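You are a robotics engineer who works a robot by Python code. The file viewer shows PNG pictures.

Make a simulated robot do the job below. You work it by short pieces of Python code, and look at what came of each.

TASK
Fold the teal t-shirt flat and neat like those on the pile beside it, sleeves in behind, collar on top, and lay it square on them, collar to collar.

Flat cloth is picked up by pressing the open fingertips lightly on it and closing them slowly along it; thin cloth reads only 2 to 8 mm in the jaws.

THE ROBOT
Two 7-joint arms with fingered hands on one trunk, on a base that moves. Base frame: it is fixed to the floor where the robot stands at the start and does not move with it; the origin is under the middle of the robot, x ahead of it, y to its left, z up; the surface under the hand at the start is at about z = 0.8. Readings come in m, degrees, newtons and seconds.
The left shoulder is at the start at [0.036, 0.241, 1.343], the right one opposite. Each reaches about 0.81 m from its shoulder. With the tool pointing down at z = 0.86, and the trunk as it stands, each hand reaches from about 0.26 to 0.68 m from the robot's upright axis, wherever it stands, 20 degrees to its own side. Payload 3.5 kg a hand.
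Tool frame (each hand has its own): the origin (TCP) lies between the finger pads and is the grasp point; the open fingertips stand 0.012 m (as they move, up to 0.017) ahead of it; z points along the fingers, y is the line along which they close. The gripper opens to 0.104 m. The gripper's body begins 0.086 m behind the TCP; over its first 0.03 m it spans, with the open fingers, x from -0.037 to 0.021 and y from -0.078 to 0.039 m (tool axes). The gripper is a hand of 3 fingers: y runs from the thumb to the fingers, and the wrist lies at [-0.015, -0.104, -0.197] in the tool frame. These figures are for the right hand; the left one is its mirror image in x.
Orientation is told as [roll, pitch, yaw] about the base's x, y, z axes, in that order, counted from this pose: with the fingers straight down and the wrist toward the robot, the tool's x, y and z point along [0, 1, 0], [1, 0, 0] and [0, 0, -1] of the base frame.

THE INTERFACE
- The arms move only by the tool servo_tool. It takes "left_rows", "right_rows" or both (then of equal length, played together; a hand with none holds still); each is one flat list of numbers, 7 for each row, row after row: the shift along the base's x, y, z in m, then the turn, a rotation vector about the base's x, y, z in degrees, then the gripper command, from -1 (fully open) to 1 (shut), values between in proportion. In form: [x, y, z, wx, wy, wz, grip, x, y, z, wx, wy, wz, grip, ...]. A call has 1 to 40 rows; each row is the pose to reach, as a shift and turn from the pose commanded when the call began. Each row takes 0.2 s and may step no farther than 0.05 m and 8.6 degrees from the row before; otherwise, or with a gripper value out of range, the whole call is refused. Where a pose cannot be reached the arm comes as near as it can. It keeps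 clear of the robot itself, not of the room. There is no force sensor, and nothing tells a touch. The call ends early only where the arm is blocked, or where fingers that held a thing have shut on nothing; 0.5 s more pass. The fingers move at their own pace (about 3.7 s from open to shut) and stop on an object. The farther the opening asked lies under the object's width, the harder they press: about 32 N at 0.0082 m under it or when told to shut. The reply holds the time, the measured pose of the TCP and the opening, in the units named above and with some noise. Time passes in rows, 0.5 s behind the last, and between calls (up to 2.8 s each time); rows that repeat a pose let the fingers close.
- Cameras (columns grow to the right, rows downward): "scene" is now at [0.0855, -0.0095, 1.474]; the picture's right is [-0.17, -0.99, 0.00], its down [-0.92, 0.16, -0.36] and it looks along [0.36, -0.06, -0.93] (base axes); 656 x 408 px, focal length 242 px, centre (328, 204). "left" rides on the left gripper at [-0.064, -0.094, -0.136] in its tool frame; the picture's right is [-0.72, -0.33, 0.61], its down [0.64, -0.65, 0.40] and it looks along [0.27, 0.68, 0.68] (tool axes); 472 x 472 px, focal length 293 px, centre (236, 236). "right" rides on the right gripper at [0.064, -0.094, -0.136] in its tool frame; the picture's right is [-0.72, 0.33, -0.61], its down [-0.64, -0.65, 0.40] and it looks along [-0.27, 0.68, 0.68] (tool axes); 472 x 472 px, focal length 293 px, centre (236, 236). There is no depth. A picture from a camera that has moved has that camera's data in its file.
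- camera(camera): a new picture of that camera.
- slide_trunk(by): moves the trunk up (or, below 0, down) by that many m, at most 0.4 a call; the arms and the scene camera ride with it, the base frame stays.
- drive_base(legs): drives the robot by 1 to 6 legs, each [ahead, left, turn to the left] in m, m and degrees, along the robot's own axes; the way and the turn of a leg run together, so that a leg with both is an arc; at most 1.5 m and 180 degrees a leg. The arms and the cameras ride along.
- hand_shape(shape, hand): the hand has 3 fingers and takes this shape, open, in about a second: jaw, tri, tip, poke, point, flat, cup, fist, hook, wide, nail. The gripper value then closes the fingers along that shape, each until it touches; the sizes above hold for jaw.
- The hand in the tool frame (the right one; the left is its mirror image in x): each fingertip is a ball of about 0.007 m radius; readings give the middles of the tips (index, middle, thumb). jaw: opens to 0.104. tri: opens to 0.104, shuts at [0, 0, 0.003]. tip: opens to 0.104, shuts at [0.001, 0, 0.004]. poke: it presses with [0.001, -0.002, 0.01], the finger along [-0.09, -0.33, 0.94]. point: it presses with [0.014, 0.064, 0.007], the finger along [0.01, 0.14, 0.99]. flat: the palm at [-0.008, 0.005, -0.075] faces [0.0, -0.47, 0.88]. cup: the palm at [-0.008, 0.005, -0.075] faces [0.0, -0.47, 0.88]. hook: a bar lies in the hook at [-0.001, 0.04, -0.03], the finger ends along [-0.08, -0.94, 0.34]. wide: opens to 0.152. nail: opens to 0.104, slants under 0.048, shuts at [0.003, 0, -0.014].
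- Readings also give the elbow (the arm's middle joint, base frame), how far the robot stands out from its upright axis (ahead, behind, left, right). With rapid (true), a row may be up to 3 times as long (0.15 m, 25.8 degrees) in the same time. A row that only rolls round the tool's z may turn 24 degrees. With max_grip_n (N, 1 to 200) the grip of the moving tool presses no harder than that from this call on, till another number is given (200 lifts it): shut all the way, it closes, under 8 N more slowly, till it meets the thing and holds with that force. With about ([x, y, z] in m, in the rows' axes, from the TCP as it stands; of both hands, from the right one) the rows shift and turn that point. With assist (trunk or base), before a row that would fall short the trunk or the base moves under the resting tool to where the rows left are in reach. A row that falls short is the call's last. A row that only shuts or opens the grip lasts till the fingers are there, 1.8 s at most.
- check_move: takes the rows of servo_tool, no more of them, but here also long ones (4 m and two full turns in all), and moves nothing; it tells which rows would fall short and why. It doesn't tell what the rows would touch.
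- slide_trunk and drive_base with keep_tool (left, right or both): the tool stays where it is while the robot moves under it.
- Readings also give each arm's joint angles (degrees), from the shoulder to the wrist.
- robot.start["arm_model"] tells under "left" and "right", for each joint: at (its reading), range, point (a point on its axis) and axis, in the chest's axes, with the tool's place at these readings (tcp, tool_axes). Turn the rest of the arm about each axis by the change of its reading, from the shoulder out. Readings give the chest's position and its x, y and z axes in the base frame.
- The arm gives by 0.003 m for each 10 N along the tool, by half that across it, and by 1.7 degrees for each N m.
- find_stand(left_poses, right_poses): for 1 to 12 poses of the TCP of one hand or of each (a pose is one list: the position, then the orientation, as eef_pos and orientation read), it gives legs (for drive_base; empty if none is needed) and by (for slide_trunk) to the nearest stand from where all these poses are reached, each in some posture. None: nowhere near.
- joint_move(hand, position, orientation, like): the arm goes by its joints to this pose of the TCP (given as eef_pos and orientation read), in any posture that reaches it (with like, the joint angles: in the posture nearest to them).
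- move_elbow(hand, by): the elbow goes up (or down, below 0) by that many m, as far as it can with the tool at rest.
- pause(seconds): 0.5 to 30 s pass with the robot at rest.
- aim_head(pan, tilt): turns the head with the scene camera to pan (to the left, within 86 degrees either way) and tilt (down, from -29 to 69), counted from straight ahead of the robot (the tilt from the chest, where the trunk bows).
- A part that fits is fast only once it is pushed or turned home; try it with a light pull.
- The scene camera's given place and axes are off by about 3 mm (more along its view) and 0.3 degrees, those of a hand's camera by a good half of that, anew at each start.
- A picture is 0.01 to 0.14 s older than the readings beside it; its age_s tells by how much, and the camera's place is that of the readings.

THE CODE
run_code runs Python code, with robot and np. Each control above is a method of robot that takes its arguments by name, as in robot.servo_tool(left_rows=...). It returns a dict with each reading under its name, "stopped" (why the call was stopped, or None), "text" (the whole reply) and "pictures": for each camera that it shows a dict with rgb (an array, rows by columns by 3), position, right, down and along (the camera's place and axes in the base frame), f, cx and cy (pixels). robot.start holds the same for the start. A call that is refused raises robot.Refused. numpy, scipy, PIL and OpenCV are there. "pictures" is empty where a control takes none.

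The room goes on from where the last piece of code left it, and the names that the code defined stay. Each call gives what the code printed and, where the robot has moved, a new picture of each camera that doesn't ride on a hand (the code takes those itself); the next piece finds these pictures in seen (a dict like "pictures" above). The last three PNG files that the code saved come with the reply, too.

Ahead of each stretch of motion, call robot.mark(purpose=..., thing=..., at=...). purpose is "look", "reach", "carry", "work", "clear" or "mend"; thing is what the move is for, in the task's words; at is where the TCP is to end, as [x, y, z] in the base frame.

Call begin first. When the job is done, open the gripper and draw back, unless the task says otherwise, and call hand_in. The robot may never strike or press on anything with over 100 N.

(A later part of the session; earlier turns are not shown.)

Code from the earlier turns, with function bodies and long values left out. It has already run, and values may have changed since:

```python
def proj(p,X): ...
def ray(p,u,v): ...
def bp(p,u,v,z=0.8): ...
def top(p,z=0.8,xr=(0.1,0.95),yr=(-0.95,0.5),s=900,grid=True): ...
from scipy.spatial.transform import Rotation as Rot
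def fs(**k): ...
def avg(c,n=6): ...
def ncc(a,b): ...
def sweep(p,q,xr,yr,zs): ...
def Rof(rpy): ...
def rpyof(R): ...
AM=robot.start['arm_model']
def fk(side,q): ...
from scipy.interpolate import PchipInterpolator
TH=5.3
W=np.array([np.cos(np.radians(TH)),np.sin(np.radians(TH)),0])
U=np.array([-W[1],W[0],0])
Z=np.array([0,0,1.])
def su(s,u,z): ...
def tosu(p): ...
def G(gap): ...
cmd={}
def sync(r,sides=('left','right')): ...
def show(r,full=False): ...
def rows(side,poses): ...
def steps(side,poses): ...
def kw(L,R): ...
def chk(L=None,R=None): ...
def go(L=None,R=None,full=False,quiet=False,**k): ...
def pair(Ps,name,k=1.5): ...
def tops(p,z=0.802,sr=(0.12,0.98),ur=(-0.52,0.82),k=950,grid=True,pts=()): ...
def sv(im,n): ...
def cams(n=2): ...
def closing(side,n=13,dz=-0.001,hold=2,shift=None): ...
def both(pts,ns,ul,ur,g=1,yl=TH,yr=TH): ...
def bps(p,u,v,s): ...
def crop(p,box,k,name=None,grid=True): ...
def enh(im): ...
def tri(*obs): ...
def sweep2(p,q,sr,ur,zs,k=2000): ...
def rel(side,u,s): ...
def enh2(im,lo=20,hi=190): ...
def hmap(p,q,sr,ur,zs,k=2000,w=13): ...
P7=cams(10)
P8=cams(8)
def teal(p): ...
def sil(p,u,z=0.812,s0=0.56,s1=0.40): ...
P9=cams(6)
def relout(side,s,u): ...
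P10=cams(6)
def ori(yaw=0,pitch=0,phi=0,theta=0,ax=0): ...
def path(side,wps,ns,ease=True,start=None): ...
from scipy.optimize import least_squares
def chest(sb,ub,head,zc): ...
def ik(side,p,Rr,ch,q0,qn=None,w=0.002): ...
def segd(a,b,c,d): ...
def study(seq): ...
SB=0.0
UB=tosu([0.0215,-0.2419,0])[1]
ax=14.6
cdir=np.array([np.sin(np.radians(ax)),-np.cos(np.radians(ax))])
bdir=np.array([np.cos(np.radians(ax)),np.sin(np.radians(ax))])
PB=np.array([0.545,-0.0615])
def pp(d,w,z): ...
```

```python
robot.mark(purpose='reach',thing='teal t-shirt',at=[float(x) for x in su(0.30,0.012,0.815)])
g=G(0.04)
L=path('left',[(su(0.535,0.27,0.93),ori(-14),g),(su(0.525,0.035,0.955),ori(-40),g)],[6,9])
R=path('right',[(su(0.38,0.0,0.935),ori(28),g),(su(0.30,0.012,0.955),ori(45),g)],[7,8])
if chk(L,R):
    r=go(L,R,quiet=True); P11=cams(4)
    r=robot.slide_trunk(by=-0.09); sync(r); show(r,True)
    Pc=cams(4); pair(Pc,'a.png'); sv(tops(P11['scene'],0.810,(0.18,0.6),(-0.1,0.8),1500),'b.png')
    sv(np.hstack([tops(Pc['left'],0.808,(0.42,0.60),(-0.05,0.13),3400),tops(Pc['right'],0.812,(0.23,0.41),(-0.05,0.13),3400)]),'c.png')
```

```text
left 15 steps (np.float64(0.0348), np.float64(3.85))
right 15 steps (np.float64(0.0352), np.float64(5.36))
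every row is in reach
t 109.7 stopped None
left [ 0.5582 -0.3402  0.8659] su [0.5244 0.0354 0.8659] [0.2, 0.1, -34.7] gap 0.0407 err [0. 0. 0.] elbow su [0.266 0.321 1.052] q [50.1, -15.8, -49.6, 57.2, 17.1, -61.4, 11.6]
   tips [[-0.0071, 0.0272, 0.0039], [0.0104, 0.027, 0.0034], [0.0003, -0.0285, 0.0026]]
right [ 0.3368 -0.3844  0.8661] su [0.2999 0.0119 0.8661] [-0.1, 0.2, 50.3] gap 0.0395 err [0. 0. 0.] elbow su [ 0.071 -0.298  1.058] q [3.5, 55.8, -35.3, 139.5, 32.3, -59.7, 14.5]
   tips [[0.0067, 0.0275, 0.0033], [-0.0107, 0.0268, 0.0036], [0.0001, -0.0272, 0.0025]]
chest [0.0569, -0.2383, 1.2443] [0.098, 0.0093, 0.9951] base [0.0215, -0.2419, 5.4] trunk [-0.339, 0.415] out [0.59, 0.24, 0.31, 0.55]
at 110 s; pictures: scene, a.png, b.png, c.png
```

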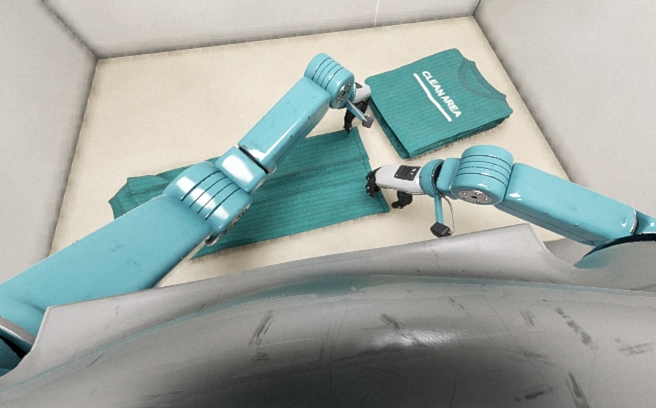

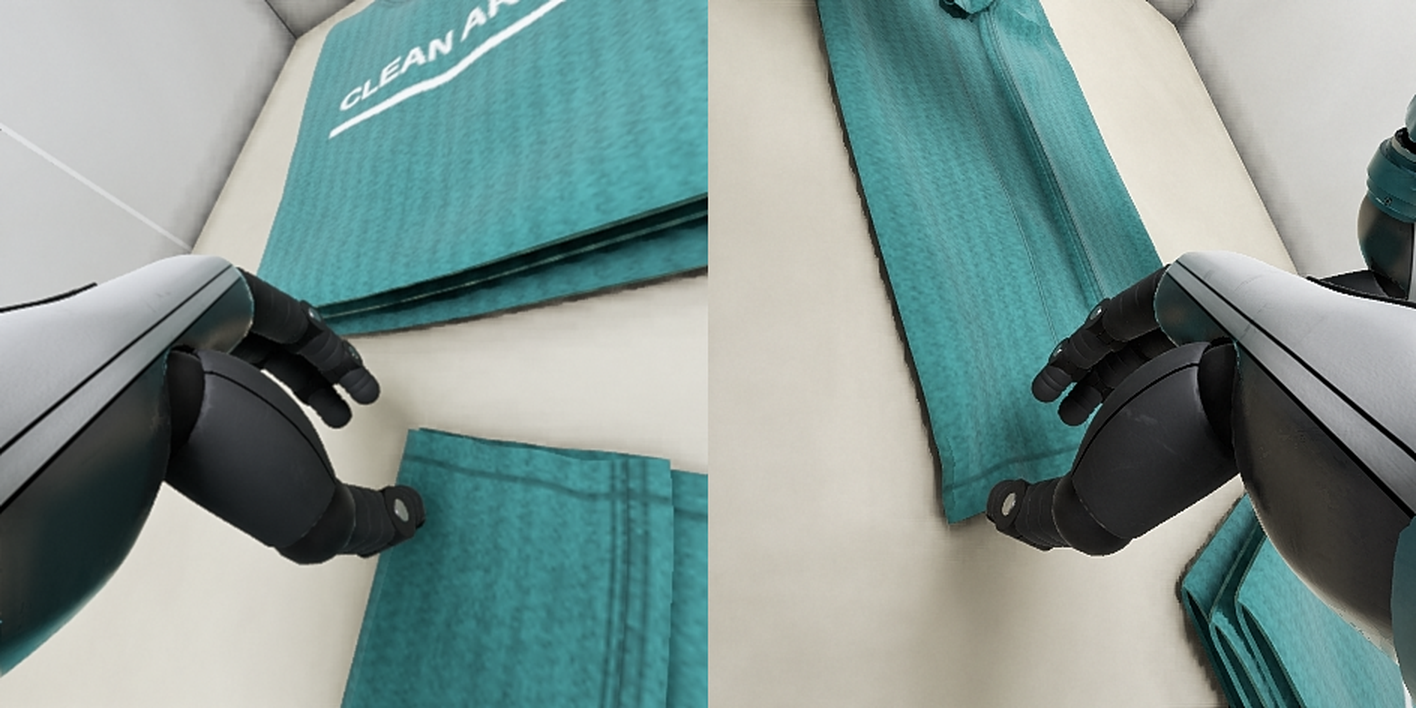

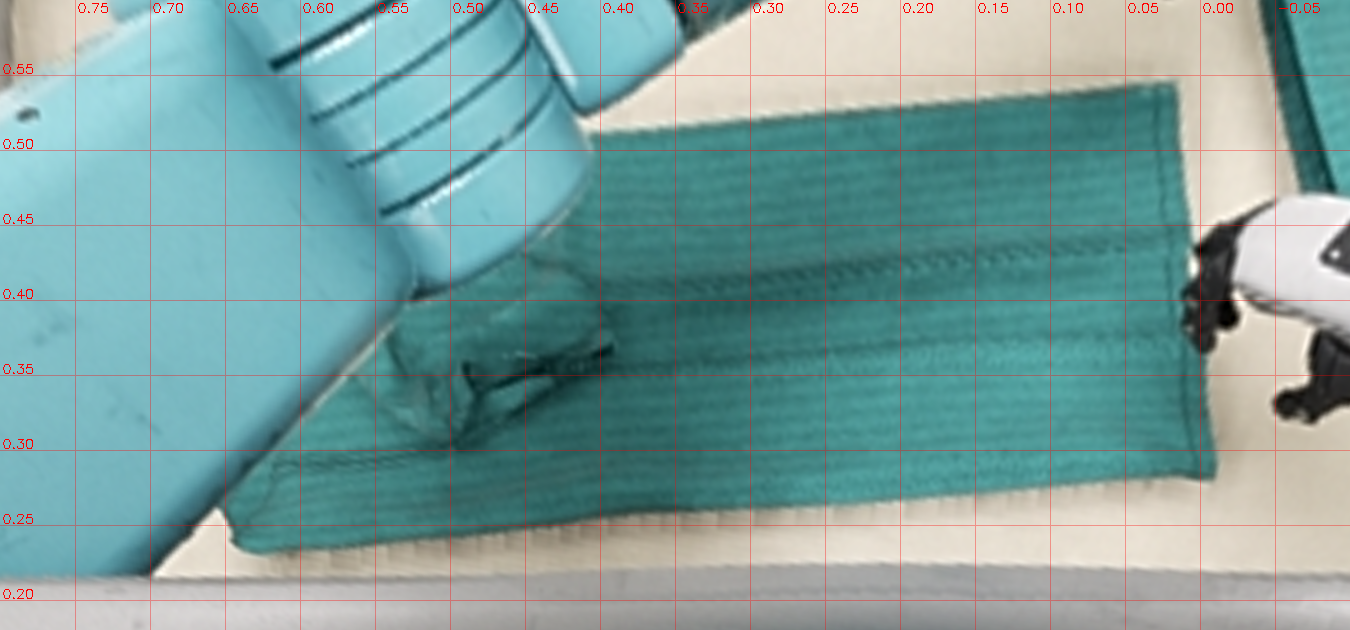

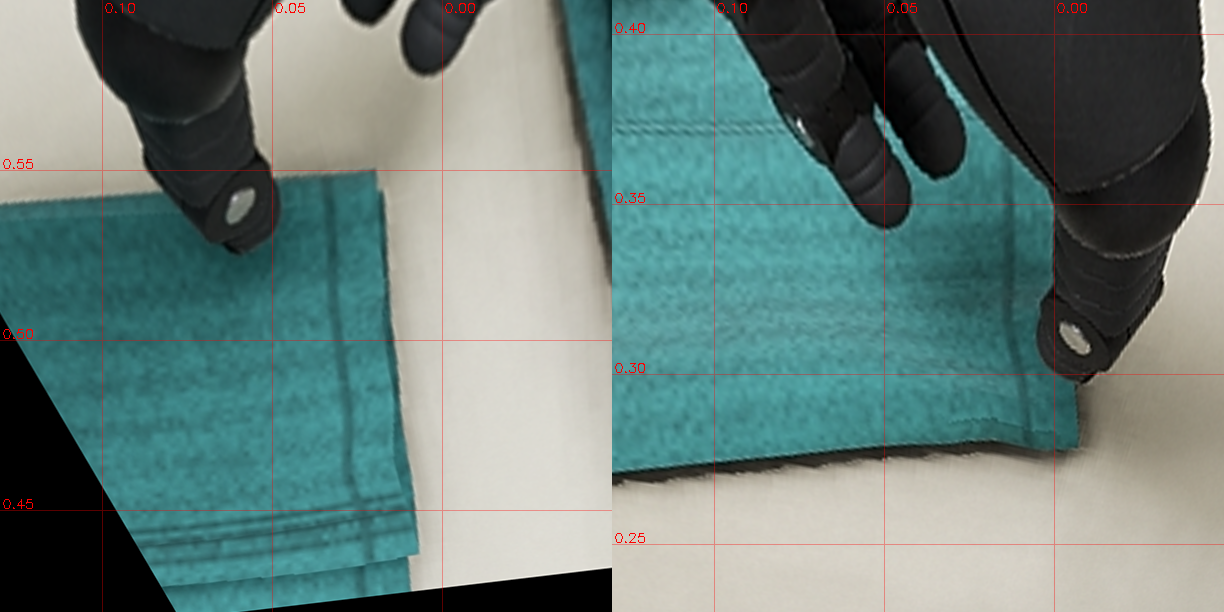

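```python
oL=ori(-32,2); oR=ori(33,-4)
L=path('left',[(su(0.530,0.041,0.83),oL,g),(su(0.530,0.041,0.8125),oL,g)],[3,2])
R=path('right',[(su(0.292,0.021,0.83),oR,g),(su(0.292,0.021,0.8125),oR,g)],[3,2])
if chk(L,R):
    r=go(L,R); Pa=cams(); pair(Pa,'a.png')
    r=go(closing('left',9,-0.001,1,-0.008*cmd['left'][1][:,1]*[1,1,0]),closing('right',9,-0.001,1,0.008*cmd['right'][1][:,1]*[1,1,0]),True)
    Pc=cams(); pair(Pc,'b.png')
```

```text
left 5 steps (np.float64(0.0155), np.float64(3.96))
right 5 steps (np.float64(0.0162), np.float64(6.12))
every row is in reach
t 111.1 stopped None
left [ 0.564  -0.3343  0.8133] su [0.5307 0.0408 0.8133] [-0.1, 1.5, -26.9] gap 0.0409 err [ 0.7 -0.2  0.8] elbow su [0.276 0.314 1.068] q [54.6, -16.4, -63.4, 43.0, 21.4, -50.6, 26.9]
right [ 0.3286 -0.3752  0.8143] su [0.2925 0.0218 0.8143] [-0.2, -4.1, 38.4] gap 0.0398 err [0.5 0.8 1.8] elbow su [ 0.02  -0.267  1.027] q [-9.8, 46.9, -34.7, 133.8, 9.5, -52.0, 24.1]
t 116.0 stopped None
left [ 0.5564 -0.3318  0.8125] su [0.5234 0.0439 0.8125] [-0.2, 1.6, -26.9] gap 0.0034 err [ 0.3 -1.3  1. ] elbow su [0.294 0.332 1.081] q [60.5, -12.2, -79.9, 47.4, 32.1, -49.0, 37.4]
   tips [[-0.0071, 0.0103, 0.0035], [0.0118, 0.0081, 0.0028], [-0.0014, -0.0049, 0.0011]]
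right [ 0.3348 -0.3704  0.814 ] su [0.2992 0.026  0.814 ] [-0.2, -4.4, 38.4] gap 0.0041 err [0.4 0.7 2.5] elbow su [ 0.025 -0.262  1.022] q [-8.2, 45.8, -35.2, 132.9, 10.1, -52.6, 23.6]
   tips [[0.007, 0.0073, 0.0025], [-0.0121, 0.0052, 0.0012], [0.0017, -0.0053, 0.0021]]
chest [0.0562, -0.2386, 1.2452] [0.097, 0.009, 0.9952] base [0.0215, -0.2419, 5.4] trunk [-0.339, 0.415] out [0.58, 0.24, 0.3, 0.52]
at 116 s; pictures: scene, a.png, b.png
```

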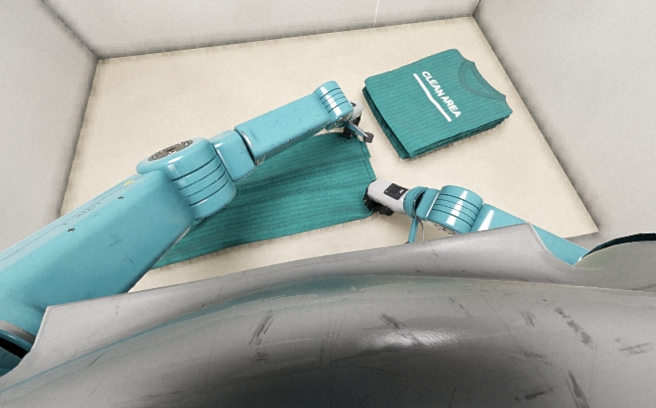

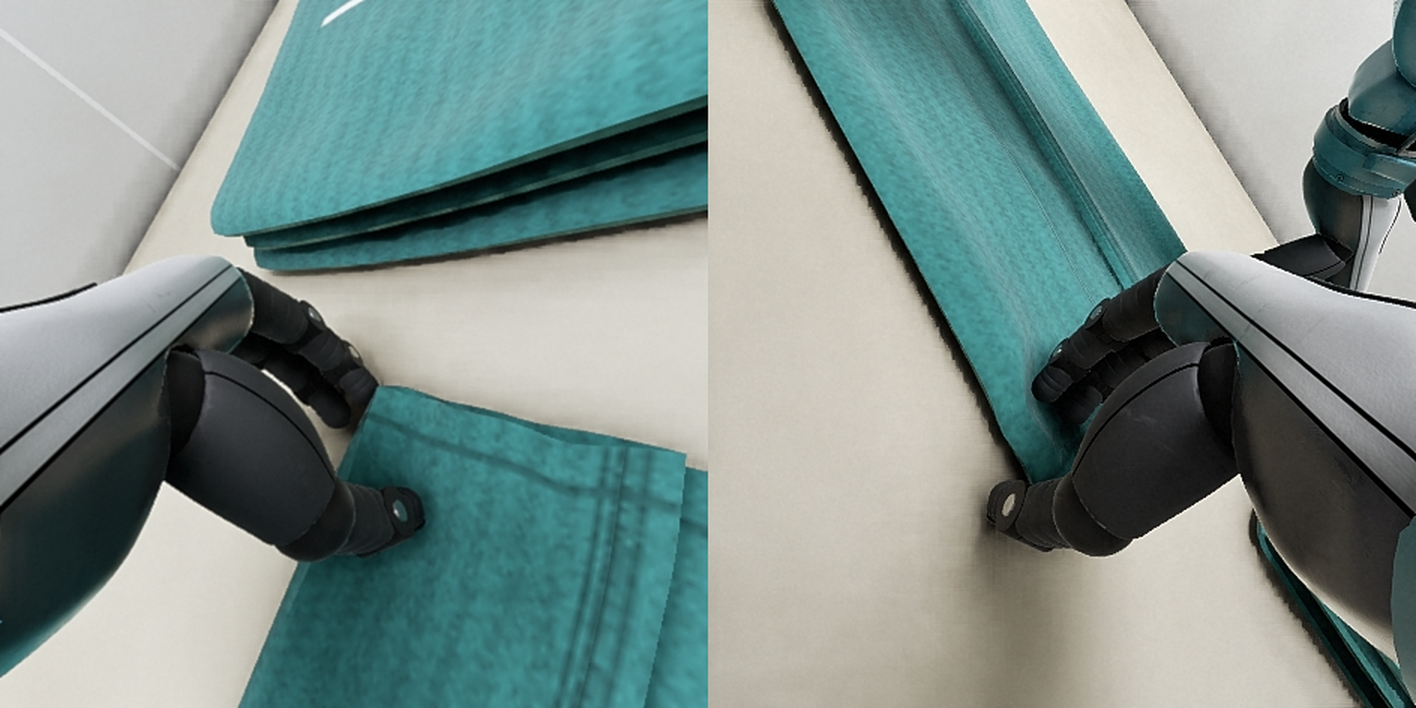

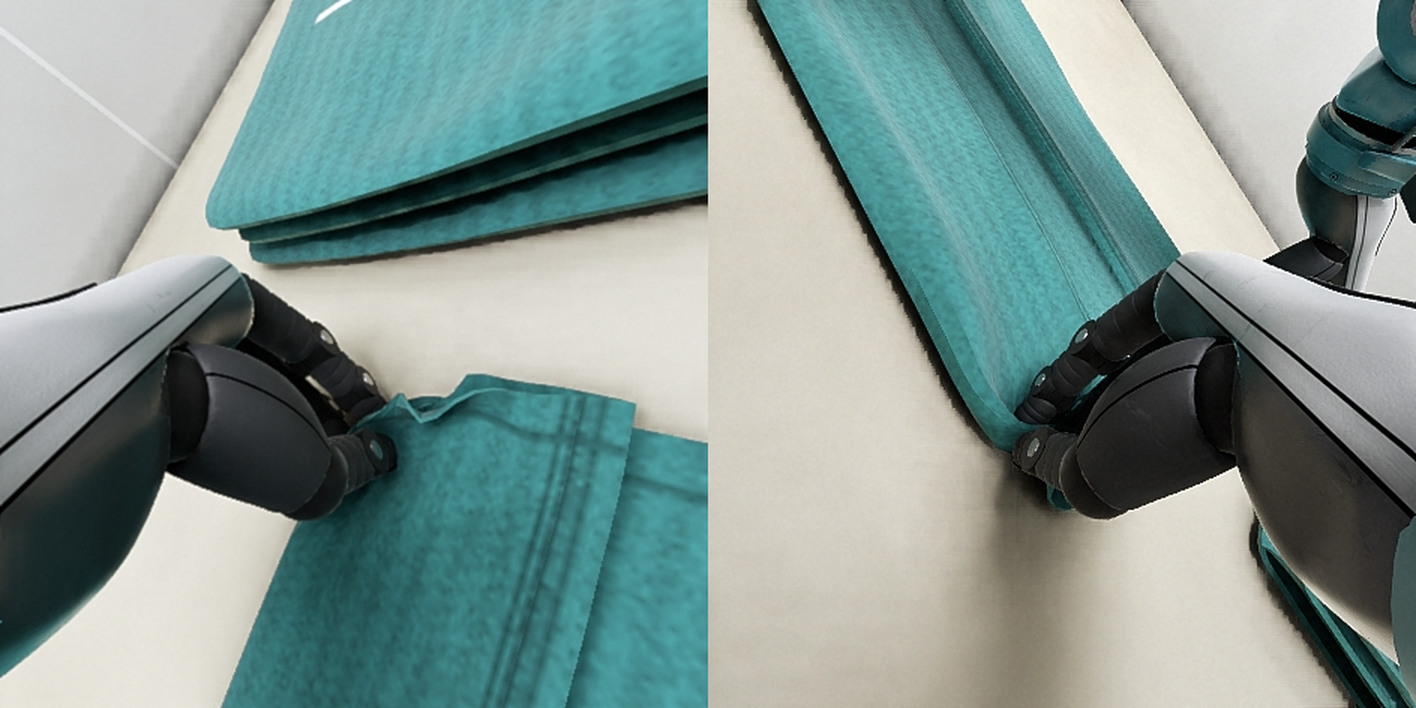

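```python
def hands(sc,uc,z,ax,half):
    b=np.array([np.cos(np.radians(ax)),np.sin(np.radians(ax))])
    return su(sc+half*b[0],uc+half*b[1],z),su(sc-half*b[0],uc-half*b[1],z)
robot.mark(purpose='work',thing='teal t-shirt',at=[float(x) for x in su(0.28,0.42,0.84)])
hf=0.114
K=[(0.413,0.03,0.86,5,-32,33,0),(0.435,-0.055,0.965,8,-32,36,0),(0.445,-0.045,1.08,10,-32,40,5)]
L=path('left',[(hands(s,u,z,a,hf)[0],ori(yl+a-5,-10*(z>0.9),ph,0,a),1) for s,u,z,a,yl,yr,ph in K],[3,6,6])
R=path('right',[(hands(s,u,z,a,hf)[1],ori(yr+a-5,-4,ph,0,a),1) for s,u,z,a,yl,yr,ph in K],[3,6,6])
ok=chk(L,R)
```

```text
left 15 steps (np.float64(0.0258), np.float64(2.17))
right 15 steps (np.float64(0.028), np.float64(1.78))
right hand would fall short: row 5, 6, 7, 8, 9, 10, 11, 12, 13, 14, 15 (row 5: joint 4 at its end (1 is at the shoulder); short by 0.02 m and 1.0 degrees; the last pose is in reach with the trunk moved by -0.1 m; with assist the robot looks for a place from which the rows are in reach)
at 116 s; pictures: scene
```

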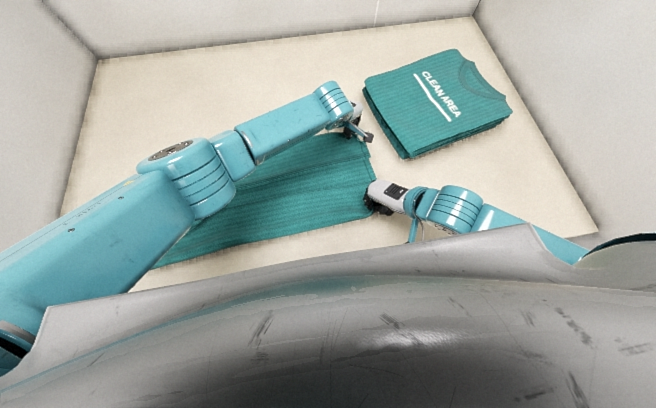

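```python
def mk(K,ns,hf=0.114):
    L=path('left',[(hands(s,u,z,a,hf)[0],ori(l[0],l[1],l[2],0,a),1) for s,u,z,a,l,r_ in K],ns)
    R=path('right',[(hands(s,u,z,a,hf)[1],ori(r_[0],r_[1],r_[2],0,a),1) for s,u,z,a,l,r_ in K],ns)
    return L,R
K=[(0.432,0.02,0.85,6,(-32,-6,0),(45,2,0)),(0.462,-0.055,0.955,9,(-32,-20,0),(58,8,0)),(0.47,-0.04,1.08,11,(-30,-22,5),(60,8,8))]
L,R=mk(K,[3,6,6]); ok=chk(L,R)
K2=K+[(0.468,0.06,1.15,11,(-25,-15,12),(60,5,12)),(0.45,0.16,1.15,11,(-20,-10,18),(60,0,15)),(0.42,0.30,1.01,11,(-10,-5,22),(60,0,20)),(0.39,0.44,0.85,11,(0,0,25),(60,0,20))]
L2,R2=mk(K2,[3,6,6,5,4,7,7]); chk(L2,R2)
```

```text
left 15 steps (np.float64(0.0279), np.float64(3.29))
right 15 steps (np.float64(0.0276), np.float64(5.75))
every row is in reach
left 38 steps (np.float64(0.0407), np.float64(3.29))
right 38 steps (np.float64(0.0407), np.float64(5.75))
right hand would fall short: row 36, 37, 38 (row 36: joint 2 at its end (1 is at the shoulder); short by 0.008 m and 0.0 degrees; no clear posture reaches the last pose from here; it does with the base 0.0 m ahead and 0.1 to the left and the trunk moved by 0.15; it does with the tool turned by [27.0, -11.0, 7.0] degrees about the base axes; with assist the robot looks for a place from which the rows are in reach)
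at 116 s; pictures: scene
```

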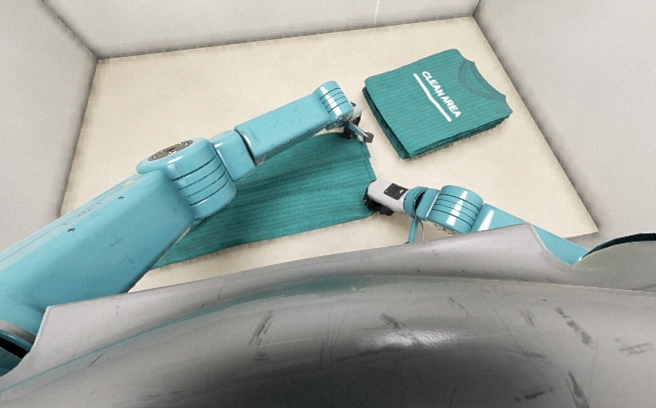

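```python
r=go(L,R,True)
Pc=cams(3); pair(Pc,'a.png'); sv(tops(Pc['scene'],0.810,(0.18,0.7),(-0.2,0.8),1300),'b.png')
```

```text
t 119.5 stopped None
left [ 0.6206 -0.3885  1.0795] su [ 0.5821 -0.0184  1.0795] [-4.3, -25.5, -23.0] gap 0.0034 err [ 0.2 -0.2 -0.5] elbow su [0.347 0.356 1.203] q [87.2, -7.5, -85.0, 69.7, 28.4, -52.3, 66.4]
   tips [[-0.0057, 0.0099, 0.0039], [0.013, 0.008, 0.0035], [-0.0006, -0.004, 0.0013]]
right [ 0.4014 -0.4524  1.0791] su [ 0.3579 -0.0618  1.0791] [-5.5, 13.7, 64.2] gap 0.0029 err [-0.2 -0.1 -0.9] elbow su [ 0.196 -0.311  1.156] q [55.0, 59.8, -29.7, 133.8, 85.3, -97.0, 0.7]
   tips [[0.0063, 0.0067, 0.0046], [-0.012, 0.005, 0.0022], [0.0002, -0.0053, 0.0011]]
chest [0.0568, -0.2383, 1.2455] [0.0974, 0.0092, 0.9952] base [0.0215, -0.2419, 5.4] trunk [-0.339, 0.415] out [0.62, 0.24, 0.3, 0.57]
at 120 s; pictures: scene, a.png, b.png
```

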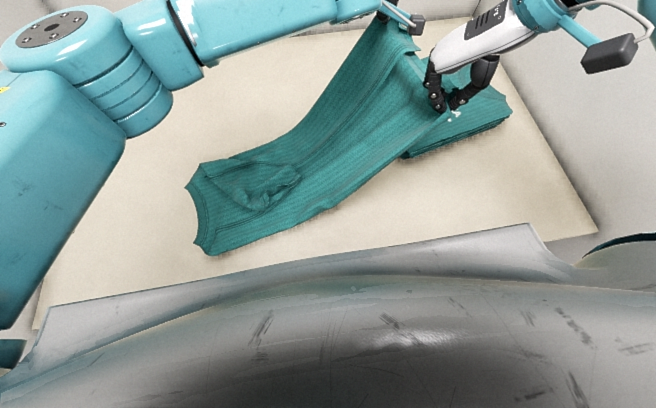

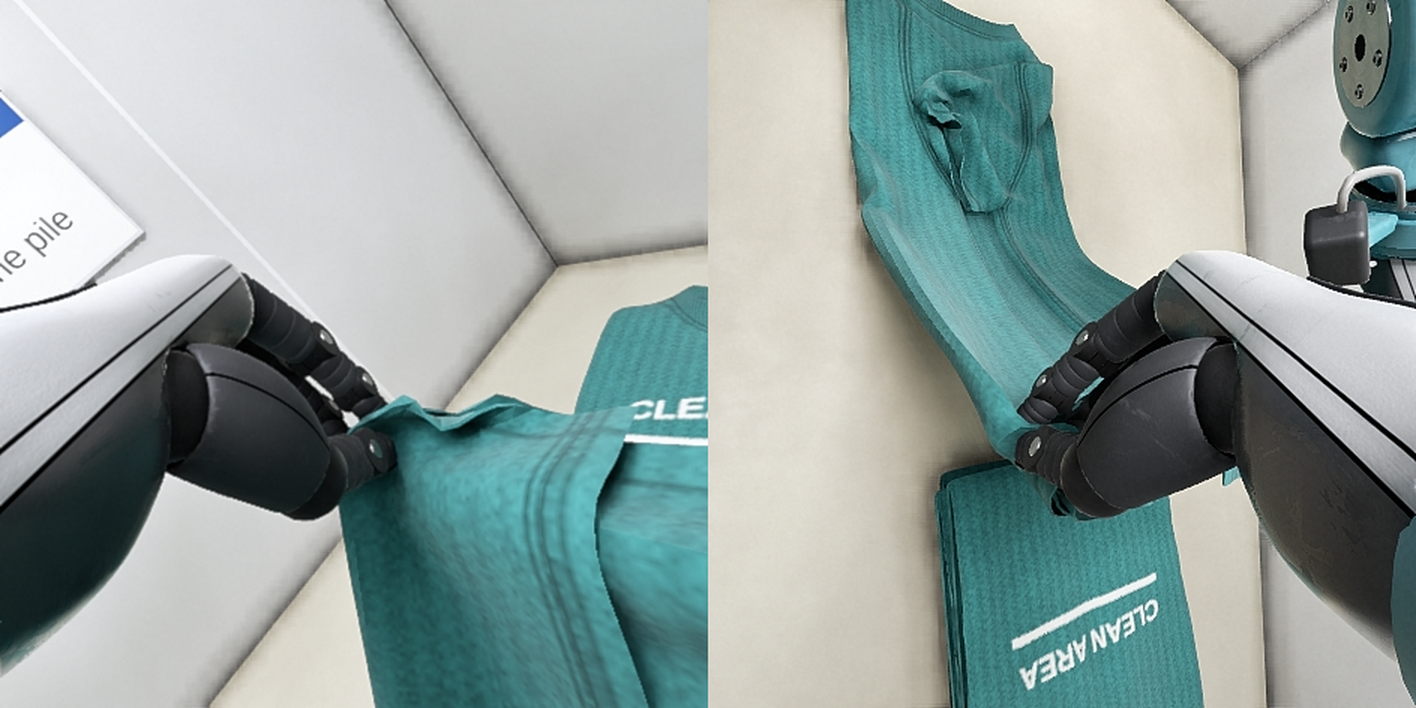

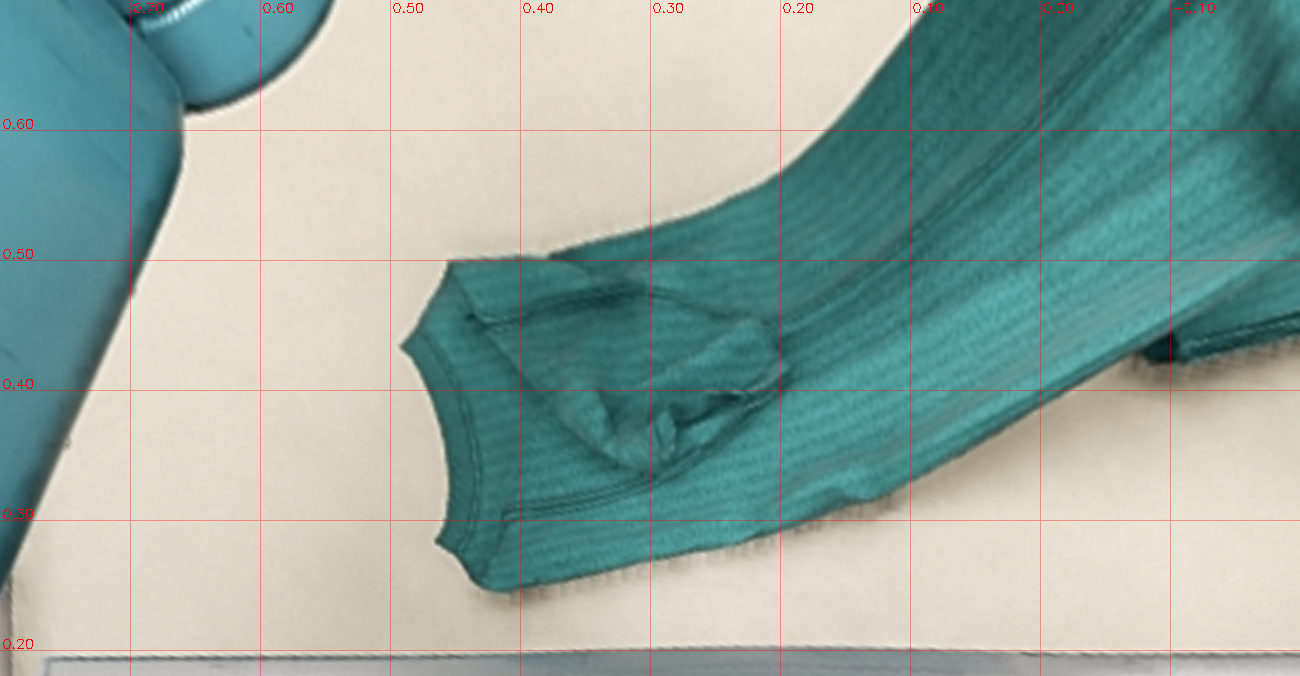

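```python
A=12.5
Kd=[(0.455,0.10,1.115,A,(-22,-12,14),(60,5,12)),(0.435,0.19,1.085,A,(-16,-8,20),(60,2,16)),(0.402,0.33,0.965,A,(-8,-4,26),(60,0,20)),(0.372,0.445,0.85,A,(0,0,30),(60,0,24))]
for db in (0.0,0.06,0.09):
    print('base shift',db)
    L,R=mk([(s,u-db,z,a,l,r_) for s,u,z,a,l,r_ in Kd],[5,3,6,7]); chk(L,R)
```

```text
base shift 0.0
left 21 steps (np.float64(0.039), np.float64(3.02))
right 21 steps (np.float64(0.0375), np.float64(1.01))
right hand would fall short: row 11, 12, 13, 14, 15, 16, 17, 18, 19, 20, 21 (row 11: the arm would meet the robot's body; short by 0.034 m and 0.0 degrees; no clear posture reaches the last pose from here; it does with the base 0.0 m ahead and 0.1 to the left; it does with the tool turned by [14.0, 5.0, 0.0] degrees about the base axes; with assist the robot looks for a place from which the rows are in reach)
base shift 0.06
left 21 steps (np.float64(0.0353), np.float64(3.02))
right 21 steps (np.float64(0.0355), np.float64(1.01))
right hand would fall short: row 11, 12, 13, 14, 15, 16, 17, 18, 19, 20, 21 (row 11: the arm would meet the robot's body; short by 0.03 m and 0.0 degrees; another posture of the arm reaches the last pose; with assist the robot looks for a place from which the rows are in reach)
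base shift 0.09
left 21 steps (np.float64(0.0365), np.float64(3.02))
right 21 steps (np.float64(0.0367), np.float64(1.01))
right hand would fall short: row 11, 12, 13, 14, 15, 16, 17, 18, 19, 20, 21 (row 11: the arm would meet the robot's body; short by 0.018 m and 0.0 degrees; another posture of the arm reaches the last pose; with assist the robot looks for a place from which the rows are in reach)
at 120 s; pictures: scene
```

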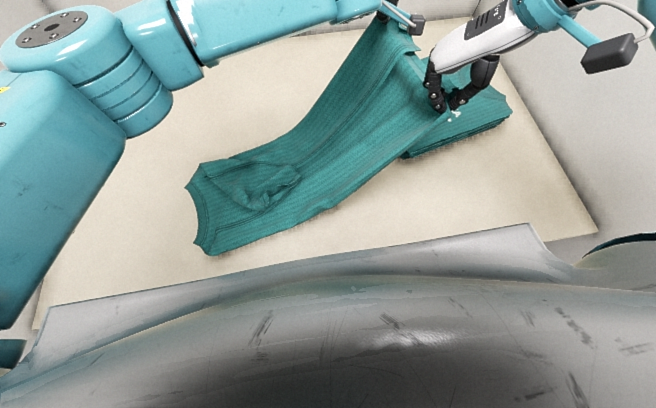

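```python
for ds,db in ((0.04,0.05),(0.06,0.07),(0.07,0.03)):
    print('base shift',ds,db)
    L,R=mk([(s+ds,u-db,z,a,l,r_) for s,u,z,a,l,r_ in Kd],[5,3,6,7]); chk(L,R)
print('tilt only')
Kt=[(0.462,0.10,1.115,A,(-22,-12,14),(60,12,8)),(0.44,0.19,1.085,A,(-16,-8,20),(60,16,12)),(0.404,0.33,0.965,A,(-8,-4,26),(65,16,8)),(0.372,0.445,0.85,A,(0,0,30),(70,10,5))]
L,R=mk(Kt,[5,3,6,7]); chk(L,R)
```

```text
base shift 0.04 0.05
left 21 steps (np.float64(0.0354), np.float64(3.02))
right 21 steps (np.float64(0.0355), np.float64(1.01))
every row is in reach
base shift 0.06 0.07
left 21 steps (np.float64(0.0359), np.float64(3.02))
right 21 steps (np.float64(0.0361), np.float64(1.01))
every row is in reach
base shift 0.07 0.03
left 21 steps (np.float64(0.0348), np.float64(3.02))
right 21 steps (np.float64(0.0349), np.float64(1.01))
right hand would fall short: row 20, 21 (row 20: joint 2 at its end (1 is at the shoulder); short by 0.005 m and 0.0 degrees; no clear posture reaches the last pose from here; it does with the base 0.071 m ahead and 0.071 to the left; it does with the tool turned by [7.0, 13.0, -4.0] degrees about the base axes; with assist the robot looks for a place from which the rows are in reach)
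tilt only
left 21 steps (np.float64(0.0388), np.float64(3.02))
right 21 steps (np.float64(0.0374), np.float64(3.33))
every row is in reach
at 120 s; pictures: scene
```

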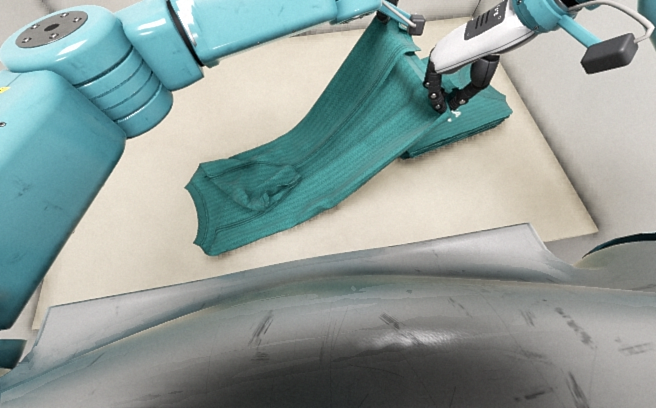

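```python
Lf,Rf=L,R
L,R=mk(Kt[:3],[5,3,6])
if chk(L,R): r=go(L,R,True)
Pc=cams(3); pair(Pc,'a.png'); sv(tops(Pc['scene'],0.805,(0.18,0.7),(-0.2,0.8),1300),'b.png')
```

```text
left 14 steps (np.float64(0.0412), np.float64(3.02))
right 14 steps (np.float64(0.0412), np.float64(3.33))
every row is in reach
t 123.3 stopped None
left [ 0.5202 -0.0228  0.9634] su [0.5159 0.355  0.9634] [-24.8, -12.7, 1.1] gap 0.0032 err [ 0.5  0.3 -1.6] elbow su [0.206 0.672 1.158] q [64.7, 60.4, -79.2, 115.9, 30.6, -36.7, 79.0]
   tips [[-0.0057, 0.0099, 0.0039], [0.013, 0.008, 0.0035], [-0.0007, -0.004, 0.0006]]
right [ 0.3026 -0.0927  0.9638] su [0.2927 0.3055 0.9638] [-5.1, 22.3, 68.6] gap 0.0029 err [ 0.   0.1 -1.2] elbow su [0.343 0.014 1.181] q [83.6, -8.2, -91.5, 100.3, 64.9, -84.9, 43.0]
   tips [[0.0063, 0.0067, 0.0046], [-0.012, 0.005, 0.0022], [0.0002, -0.0053, 0.0011]]
chest [0.0571, -0.2385, 1.2449] [0.0979, 0.0091, 0.9952] base [0.0215, -0.2419, 5.4] trunk [-0.339, 0.415] out [0.56, 0.24, 0.56, 0.3]
at 124 s; pictures: scene, a.png, b.png
```

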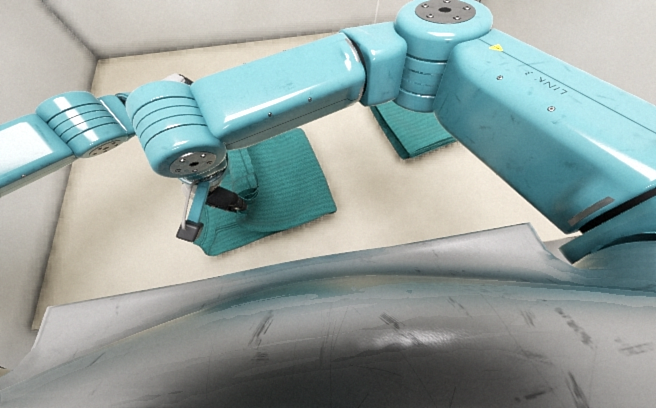

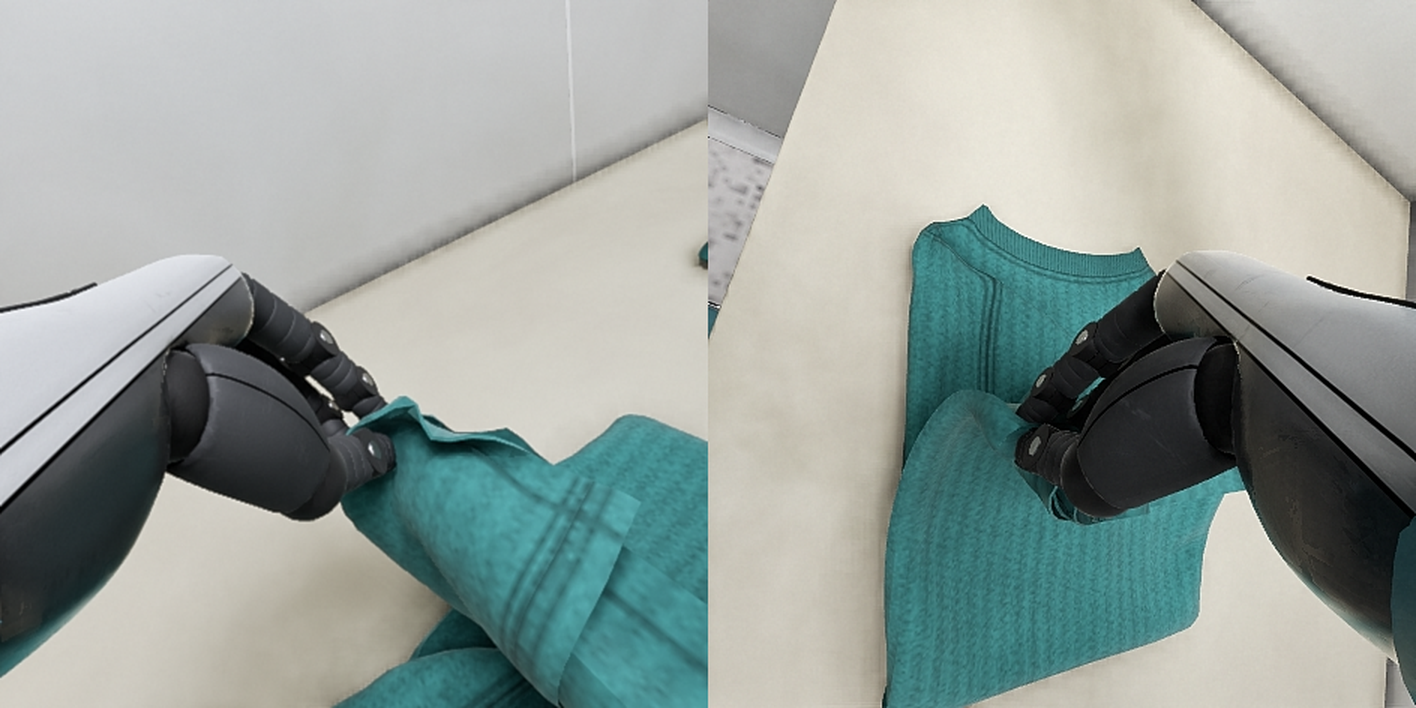

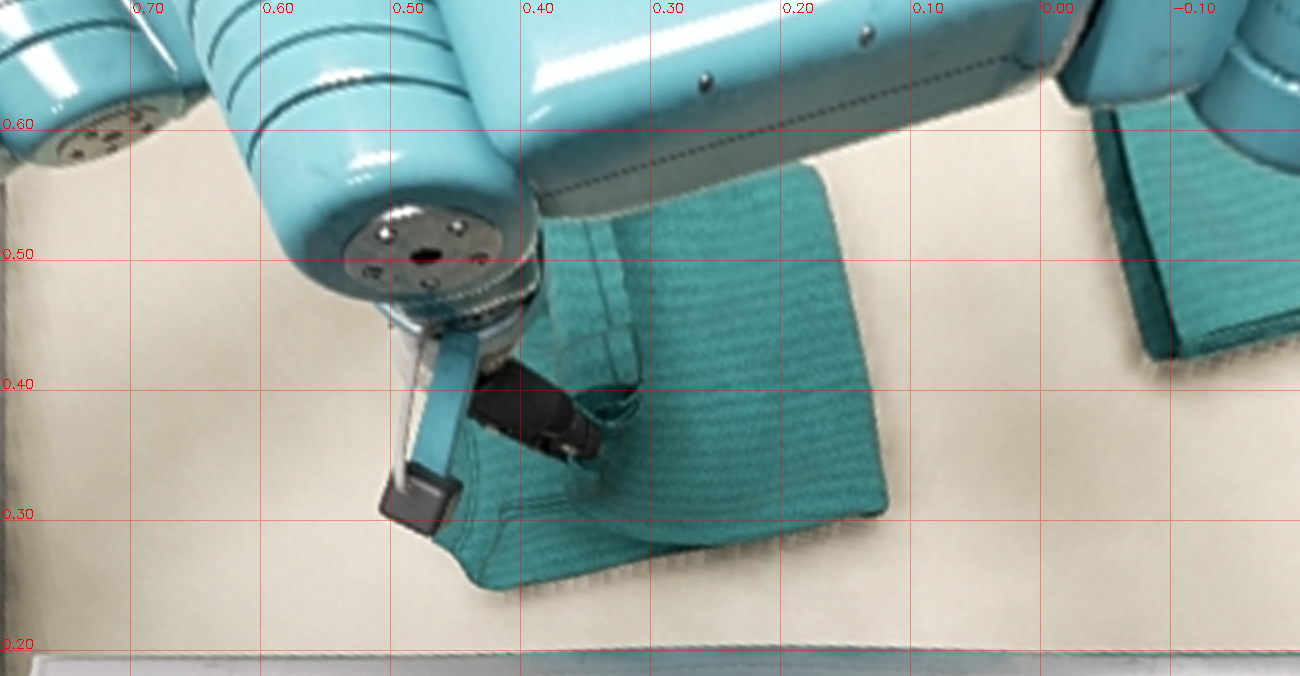

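```python
r=robot.move_elbow(hand='left',by=-0.15); show(r,True)
for db,ds in ((0,0),(0.06,0.0),(0.10,0.0),(0.10,0.03)):
  for yr,pr,ph in ((70,10,5),(60,5,25),(50,5,40),(40,5,55)):
    L,R=mk([(0.385+ds,0.40-db,0.90,A,(5,0,40),((65+yr)/2,(16+pr)/2,(8+ph)/2)),(0.372+ds,0.447-db,0.85,A,(20,0,55),(yr,pr,ph))],[4,4])
    t=robot.check_move(**kw(L,R))['text']; print(db,ds,(yr,pr,ph),[l[:130] for l in t.split('\n') if 'fingertips at' not in l])
```

```text
t 126.2 stopped None
left [ 0.52   -0.0232  0.9636] su [0.5156 0.3546 0.9636] [-24.8, -12.6, 1.0] gap 0.0032 err [ 0.3 -0.1 -1.4] elbow su [0.157 0.597 1.017] q [24.0, 37.2, -22.1, 115.9, 38.4, -59.0, 37.6]
   tips [[-0.0057, 0.0099, 0.0039], [0.013, 0.008, 0.0035], [-0.0007, -0.004, 0.0006]]
right [ 0.3028 -0.0925  0.964 ] su [0.293  0.3056 0.964 ] [-5.1, 22.3, 68.6] gap 0.0029 err [ 0.2  0.3 -1. ] elbow su [0.343 0.014 1.181] q [83.7, -8.2, -91.5, 100.3, 64.9, -84.9, 43.0]
   tips [[0.0063, 0.0067, 0.0046], [-0.012, 0.005, 0.0022], [0.0002, -0.0053, 0.0011]]
chest [0.057, -0.2383, 1.2448] [0.0979, 0.0093, 0.9952] base [0.0215, -0.2419, 5.4] trunk [-0.339, 0.415] out [0.56, 0.24, 0.49, 0.3]
0 0 (70, 10, 5) ['right hand would fall short: row 8 (row 8: joint 2 at its end (1 is at the shoulder); short by 0.005 m and 0.0 degrees; no clear p']
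0 0 (60, 5, 25) ['right hand would fall short: row 4, 5, 6, 7, 8 (row 4: joint 2 at its end (1 is at the shoulder); short by 0.005 m and 0.0 degrees']
0 0 (50, 5, 40) ['right hand would fall short: row 4, 5, 6, 7, 8 (row 4: joint 2 at its end (1 is at the shoulder); short by 0.028 m and 5.0 degrees']
0 0 (40, 5, 55) ['right hand would fall short: row 3, 4, 5, 6, 7, 8 (row 3: joint 2 at its end (1 is at the shoulder); short by 0.017 m and 4.0 degr']
0.06 0.0 (70, 10, 5) ['every row is in reach']
0.06 0.0 (60, 5, 25) ['right hand would fall short: row 8 (row 8: joint 2 at its end (1 is at the shoulder); short by 0.007 m and 1.0 degrees; no clear p']
0.06 0.0 (50, 5, 40) ['right hand would fall short: row 6, 7, 8 (row 6: joint 2 at its end (1 is at the shoulder); short by 0.022 m and 5.0 degrees; no c']
0.06 0.0 (40, 5, 55) ['right hand would fall short: row 4, 5, 6, 7, 8 (row 4: joint 2 at its end (1 is at the shoulder); short by 0.005 m and 2.0 degrees']
0.1 0.0 (70, 10, 5) ["right hand would fall short: row 4, 5, 6 (row 4: the arm would meet the robot's body; short by 0.018 m and 1.0 degrees; another po"]
0.1 0.0 (60, 5, 25) ["right hand would fall short: row 4 (row 4: the arm would meet the robot's body; short by 0.012 m and 1.0 degrees; another posture "]
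0.1 0.0 (50, 5, 40) ["right hand would fall short: row 7, 8 (row 7: the arm would meet the robot's body; short by 0.013 m and 3.0 degrees; no clear post"]
0.1 0.0 (40, 5, 55) ['right hand would fall short: row 6, 7, 8 (row 6: joint 2, 6 at its end (1 is at the shoulder); short by 0.021 m and 7.0 degrees; n']
0.1 0.03 (70, 10, 5) ['every row is in reach']
0.1 0.03 (60, 5, 25) ['every row is in reach']
0.1 0.03 (50, 5, 40) ['right hand would fall short: row 7, 8 (row 7: joint 2 at its end (1 is at the shoulder); short by 0.009 m and 2.0 degrees; no clea']
0.1 0.03 (40, 5, 55) ['right hand would fall short: row 6, 7, 8 (row 6: joint 2 at its end (1 is at the shoulder); short by 0.018 m and 6.0 degrees; no c']
at 127 s; pictures: scene
```

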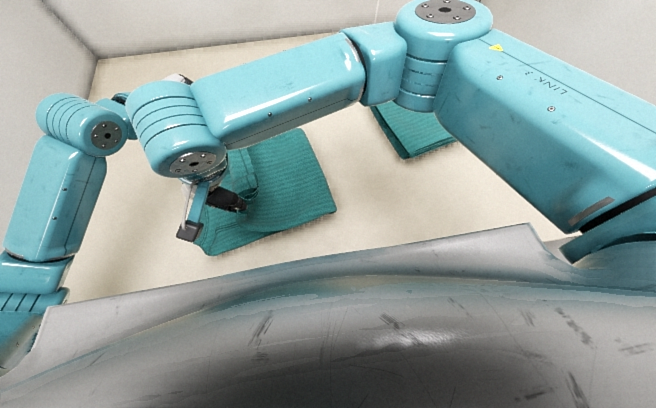

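```python
L,R=mk([(0.388,0.39,0.905,A,(5,0,44),(67,13,8)),(0.378,0.428,0.848,A,(15,0,58),(68,10,6))],[4,5])
if chk(L,R): r=go(L,R,True)
Pc=cams(3); pair(Pc,'a.png'); sv(tops(Pc['scene'],0.82,(0.18,0.7),(0.0,0.7),1800),'b.png')
```

```text
left 9 steps (np.float64(0.0286), np.float64(7.21))
right 9 steps (np.float64(0.0286), np.float64(1.28))
every row is in reach
t 128.8 stopped None
left [0.4854 0.0716 0.847 ] su [0.4899 0.4522 0.847 ] [-57.9, 2.0, 19.2] gap 0.0031 err [ 0.7 -0.4 -1. ] elbow su [0.076 0.608 1.003] q [4.2, 38.5, -8.7, 88.6, 90.9, -33.4, 9.3]
   tips [[-0.0057, 0.0099, 0.0039], [0.013, 0.008, 0.0035], [0.001, -0.005, 0.0015]]
right [0.2681 0.0027 0.8469] su [0.2672 0.4036 0.8469] [-3.5, 14.5, 72.6] gap 0.0029 err [ 0.5  0.4 -1.1] elbow su [0.263 0.076 1.067] q [55.6, -20.5, -92.1, 77.0, 36.8, -75.3, 29.7]
   tips [[0.0063, 0.0067, 0.0046], [-0.012, 0.005, 0.0022], [0.0002, -0.0053, 0.0011]]
chest [0.0572, -0.2384, 1.2447] [0.0981, 0.0092, 0.9951] base [0.0215, -0.2419, 5.4] trunk [-0.339, 0.415] out [0.53, 0.24, 0.49, 0.31]
at 131 s; pictures: scene, a.png, b.png
```

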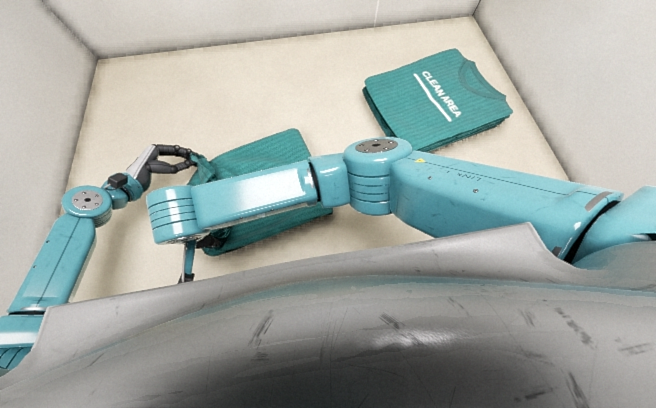

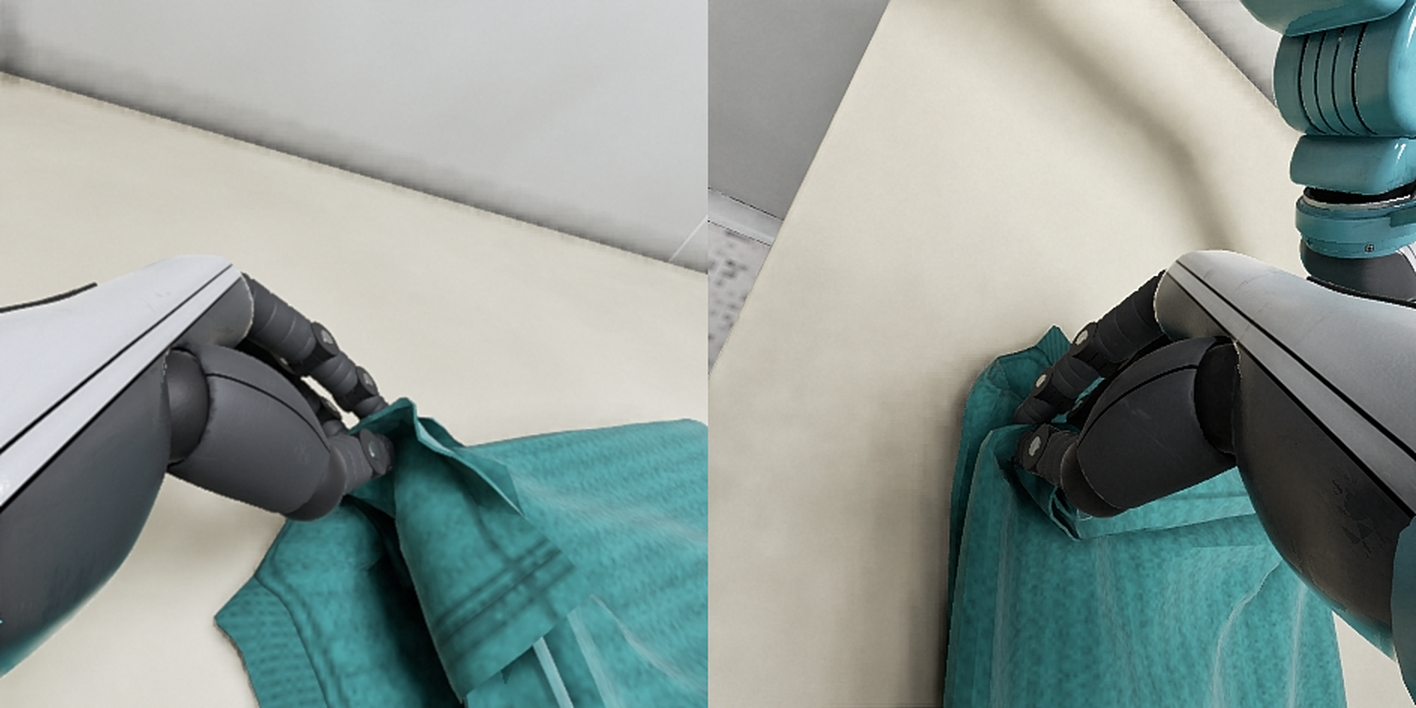

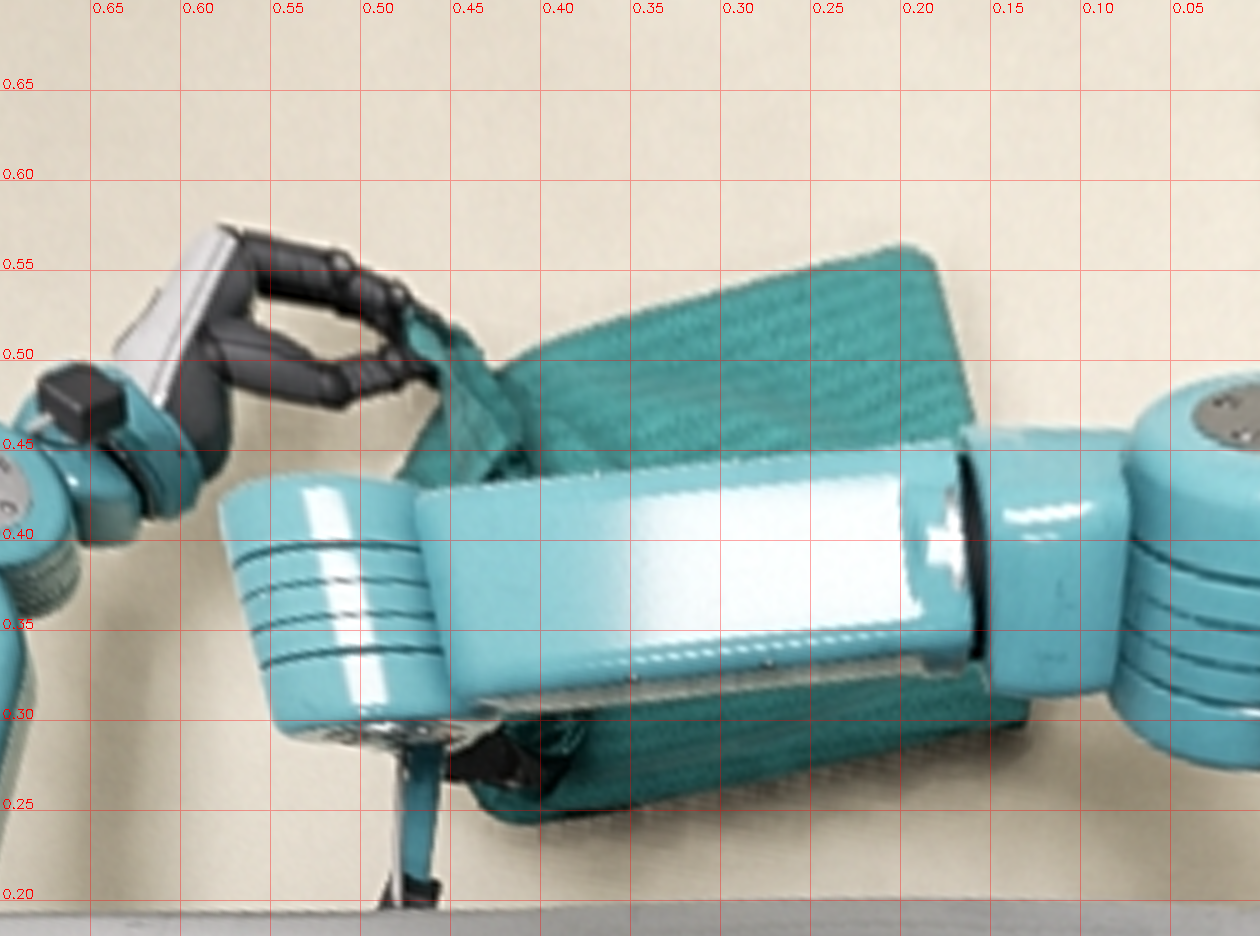

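```python
robot.mark(purpose='clear',thing='teal t-shirt',at=[float(x) for x in su(0.35,0.12,0.93)])
def openat(side,gap,n=5,d=np.zeros(3)):
    p,Rr,g=cmd[side]; return [(p+d*min(1,(i+1)/2),Rr,G(gap) if i>0 else g) for i in range(n)]
r=go(openat('left',0.028,6,-0.008*Z),openat('right',0.028,6,-0.008*Z),quiet=True)
L=path('left',[(su(0.484,0.478,0.852),ori(15,0,52,0,A),G(0.034)),(su(0.47,0.48,0.90),ori(14,0,30,0,A),G(0.06)),(su(0.44,0.42,0.93),ori(A,0,0,0,A),G(0.1))],[3,4,6])
R=path('right',[(su(0.267,0.412,0.865),ori(68,4,2,0,A),G(0.03)),(su(0.285,0.37,0.92),ori(70,4,0,0,A),G(0.04)),(su(0.345,0.17,0.94),ori(85,4,0,0,A),G(0.06))],[3,4,6])
ok=chk(L,R)
```

```text
left 13 steps (np.float64(0.0171), np.float64(6.58))
right 13 steps (np.float64(0.0481), np.float64(4.42))
every row is in reach
at 132 s; pictures: scene
```

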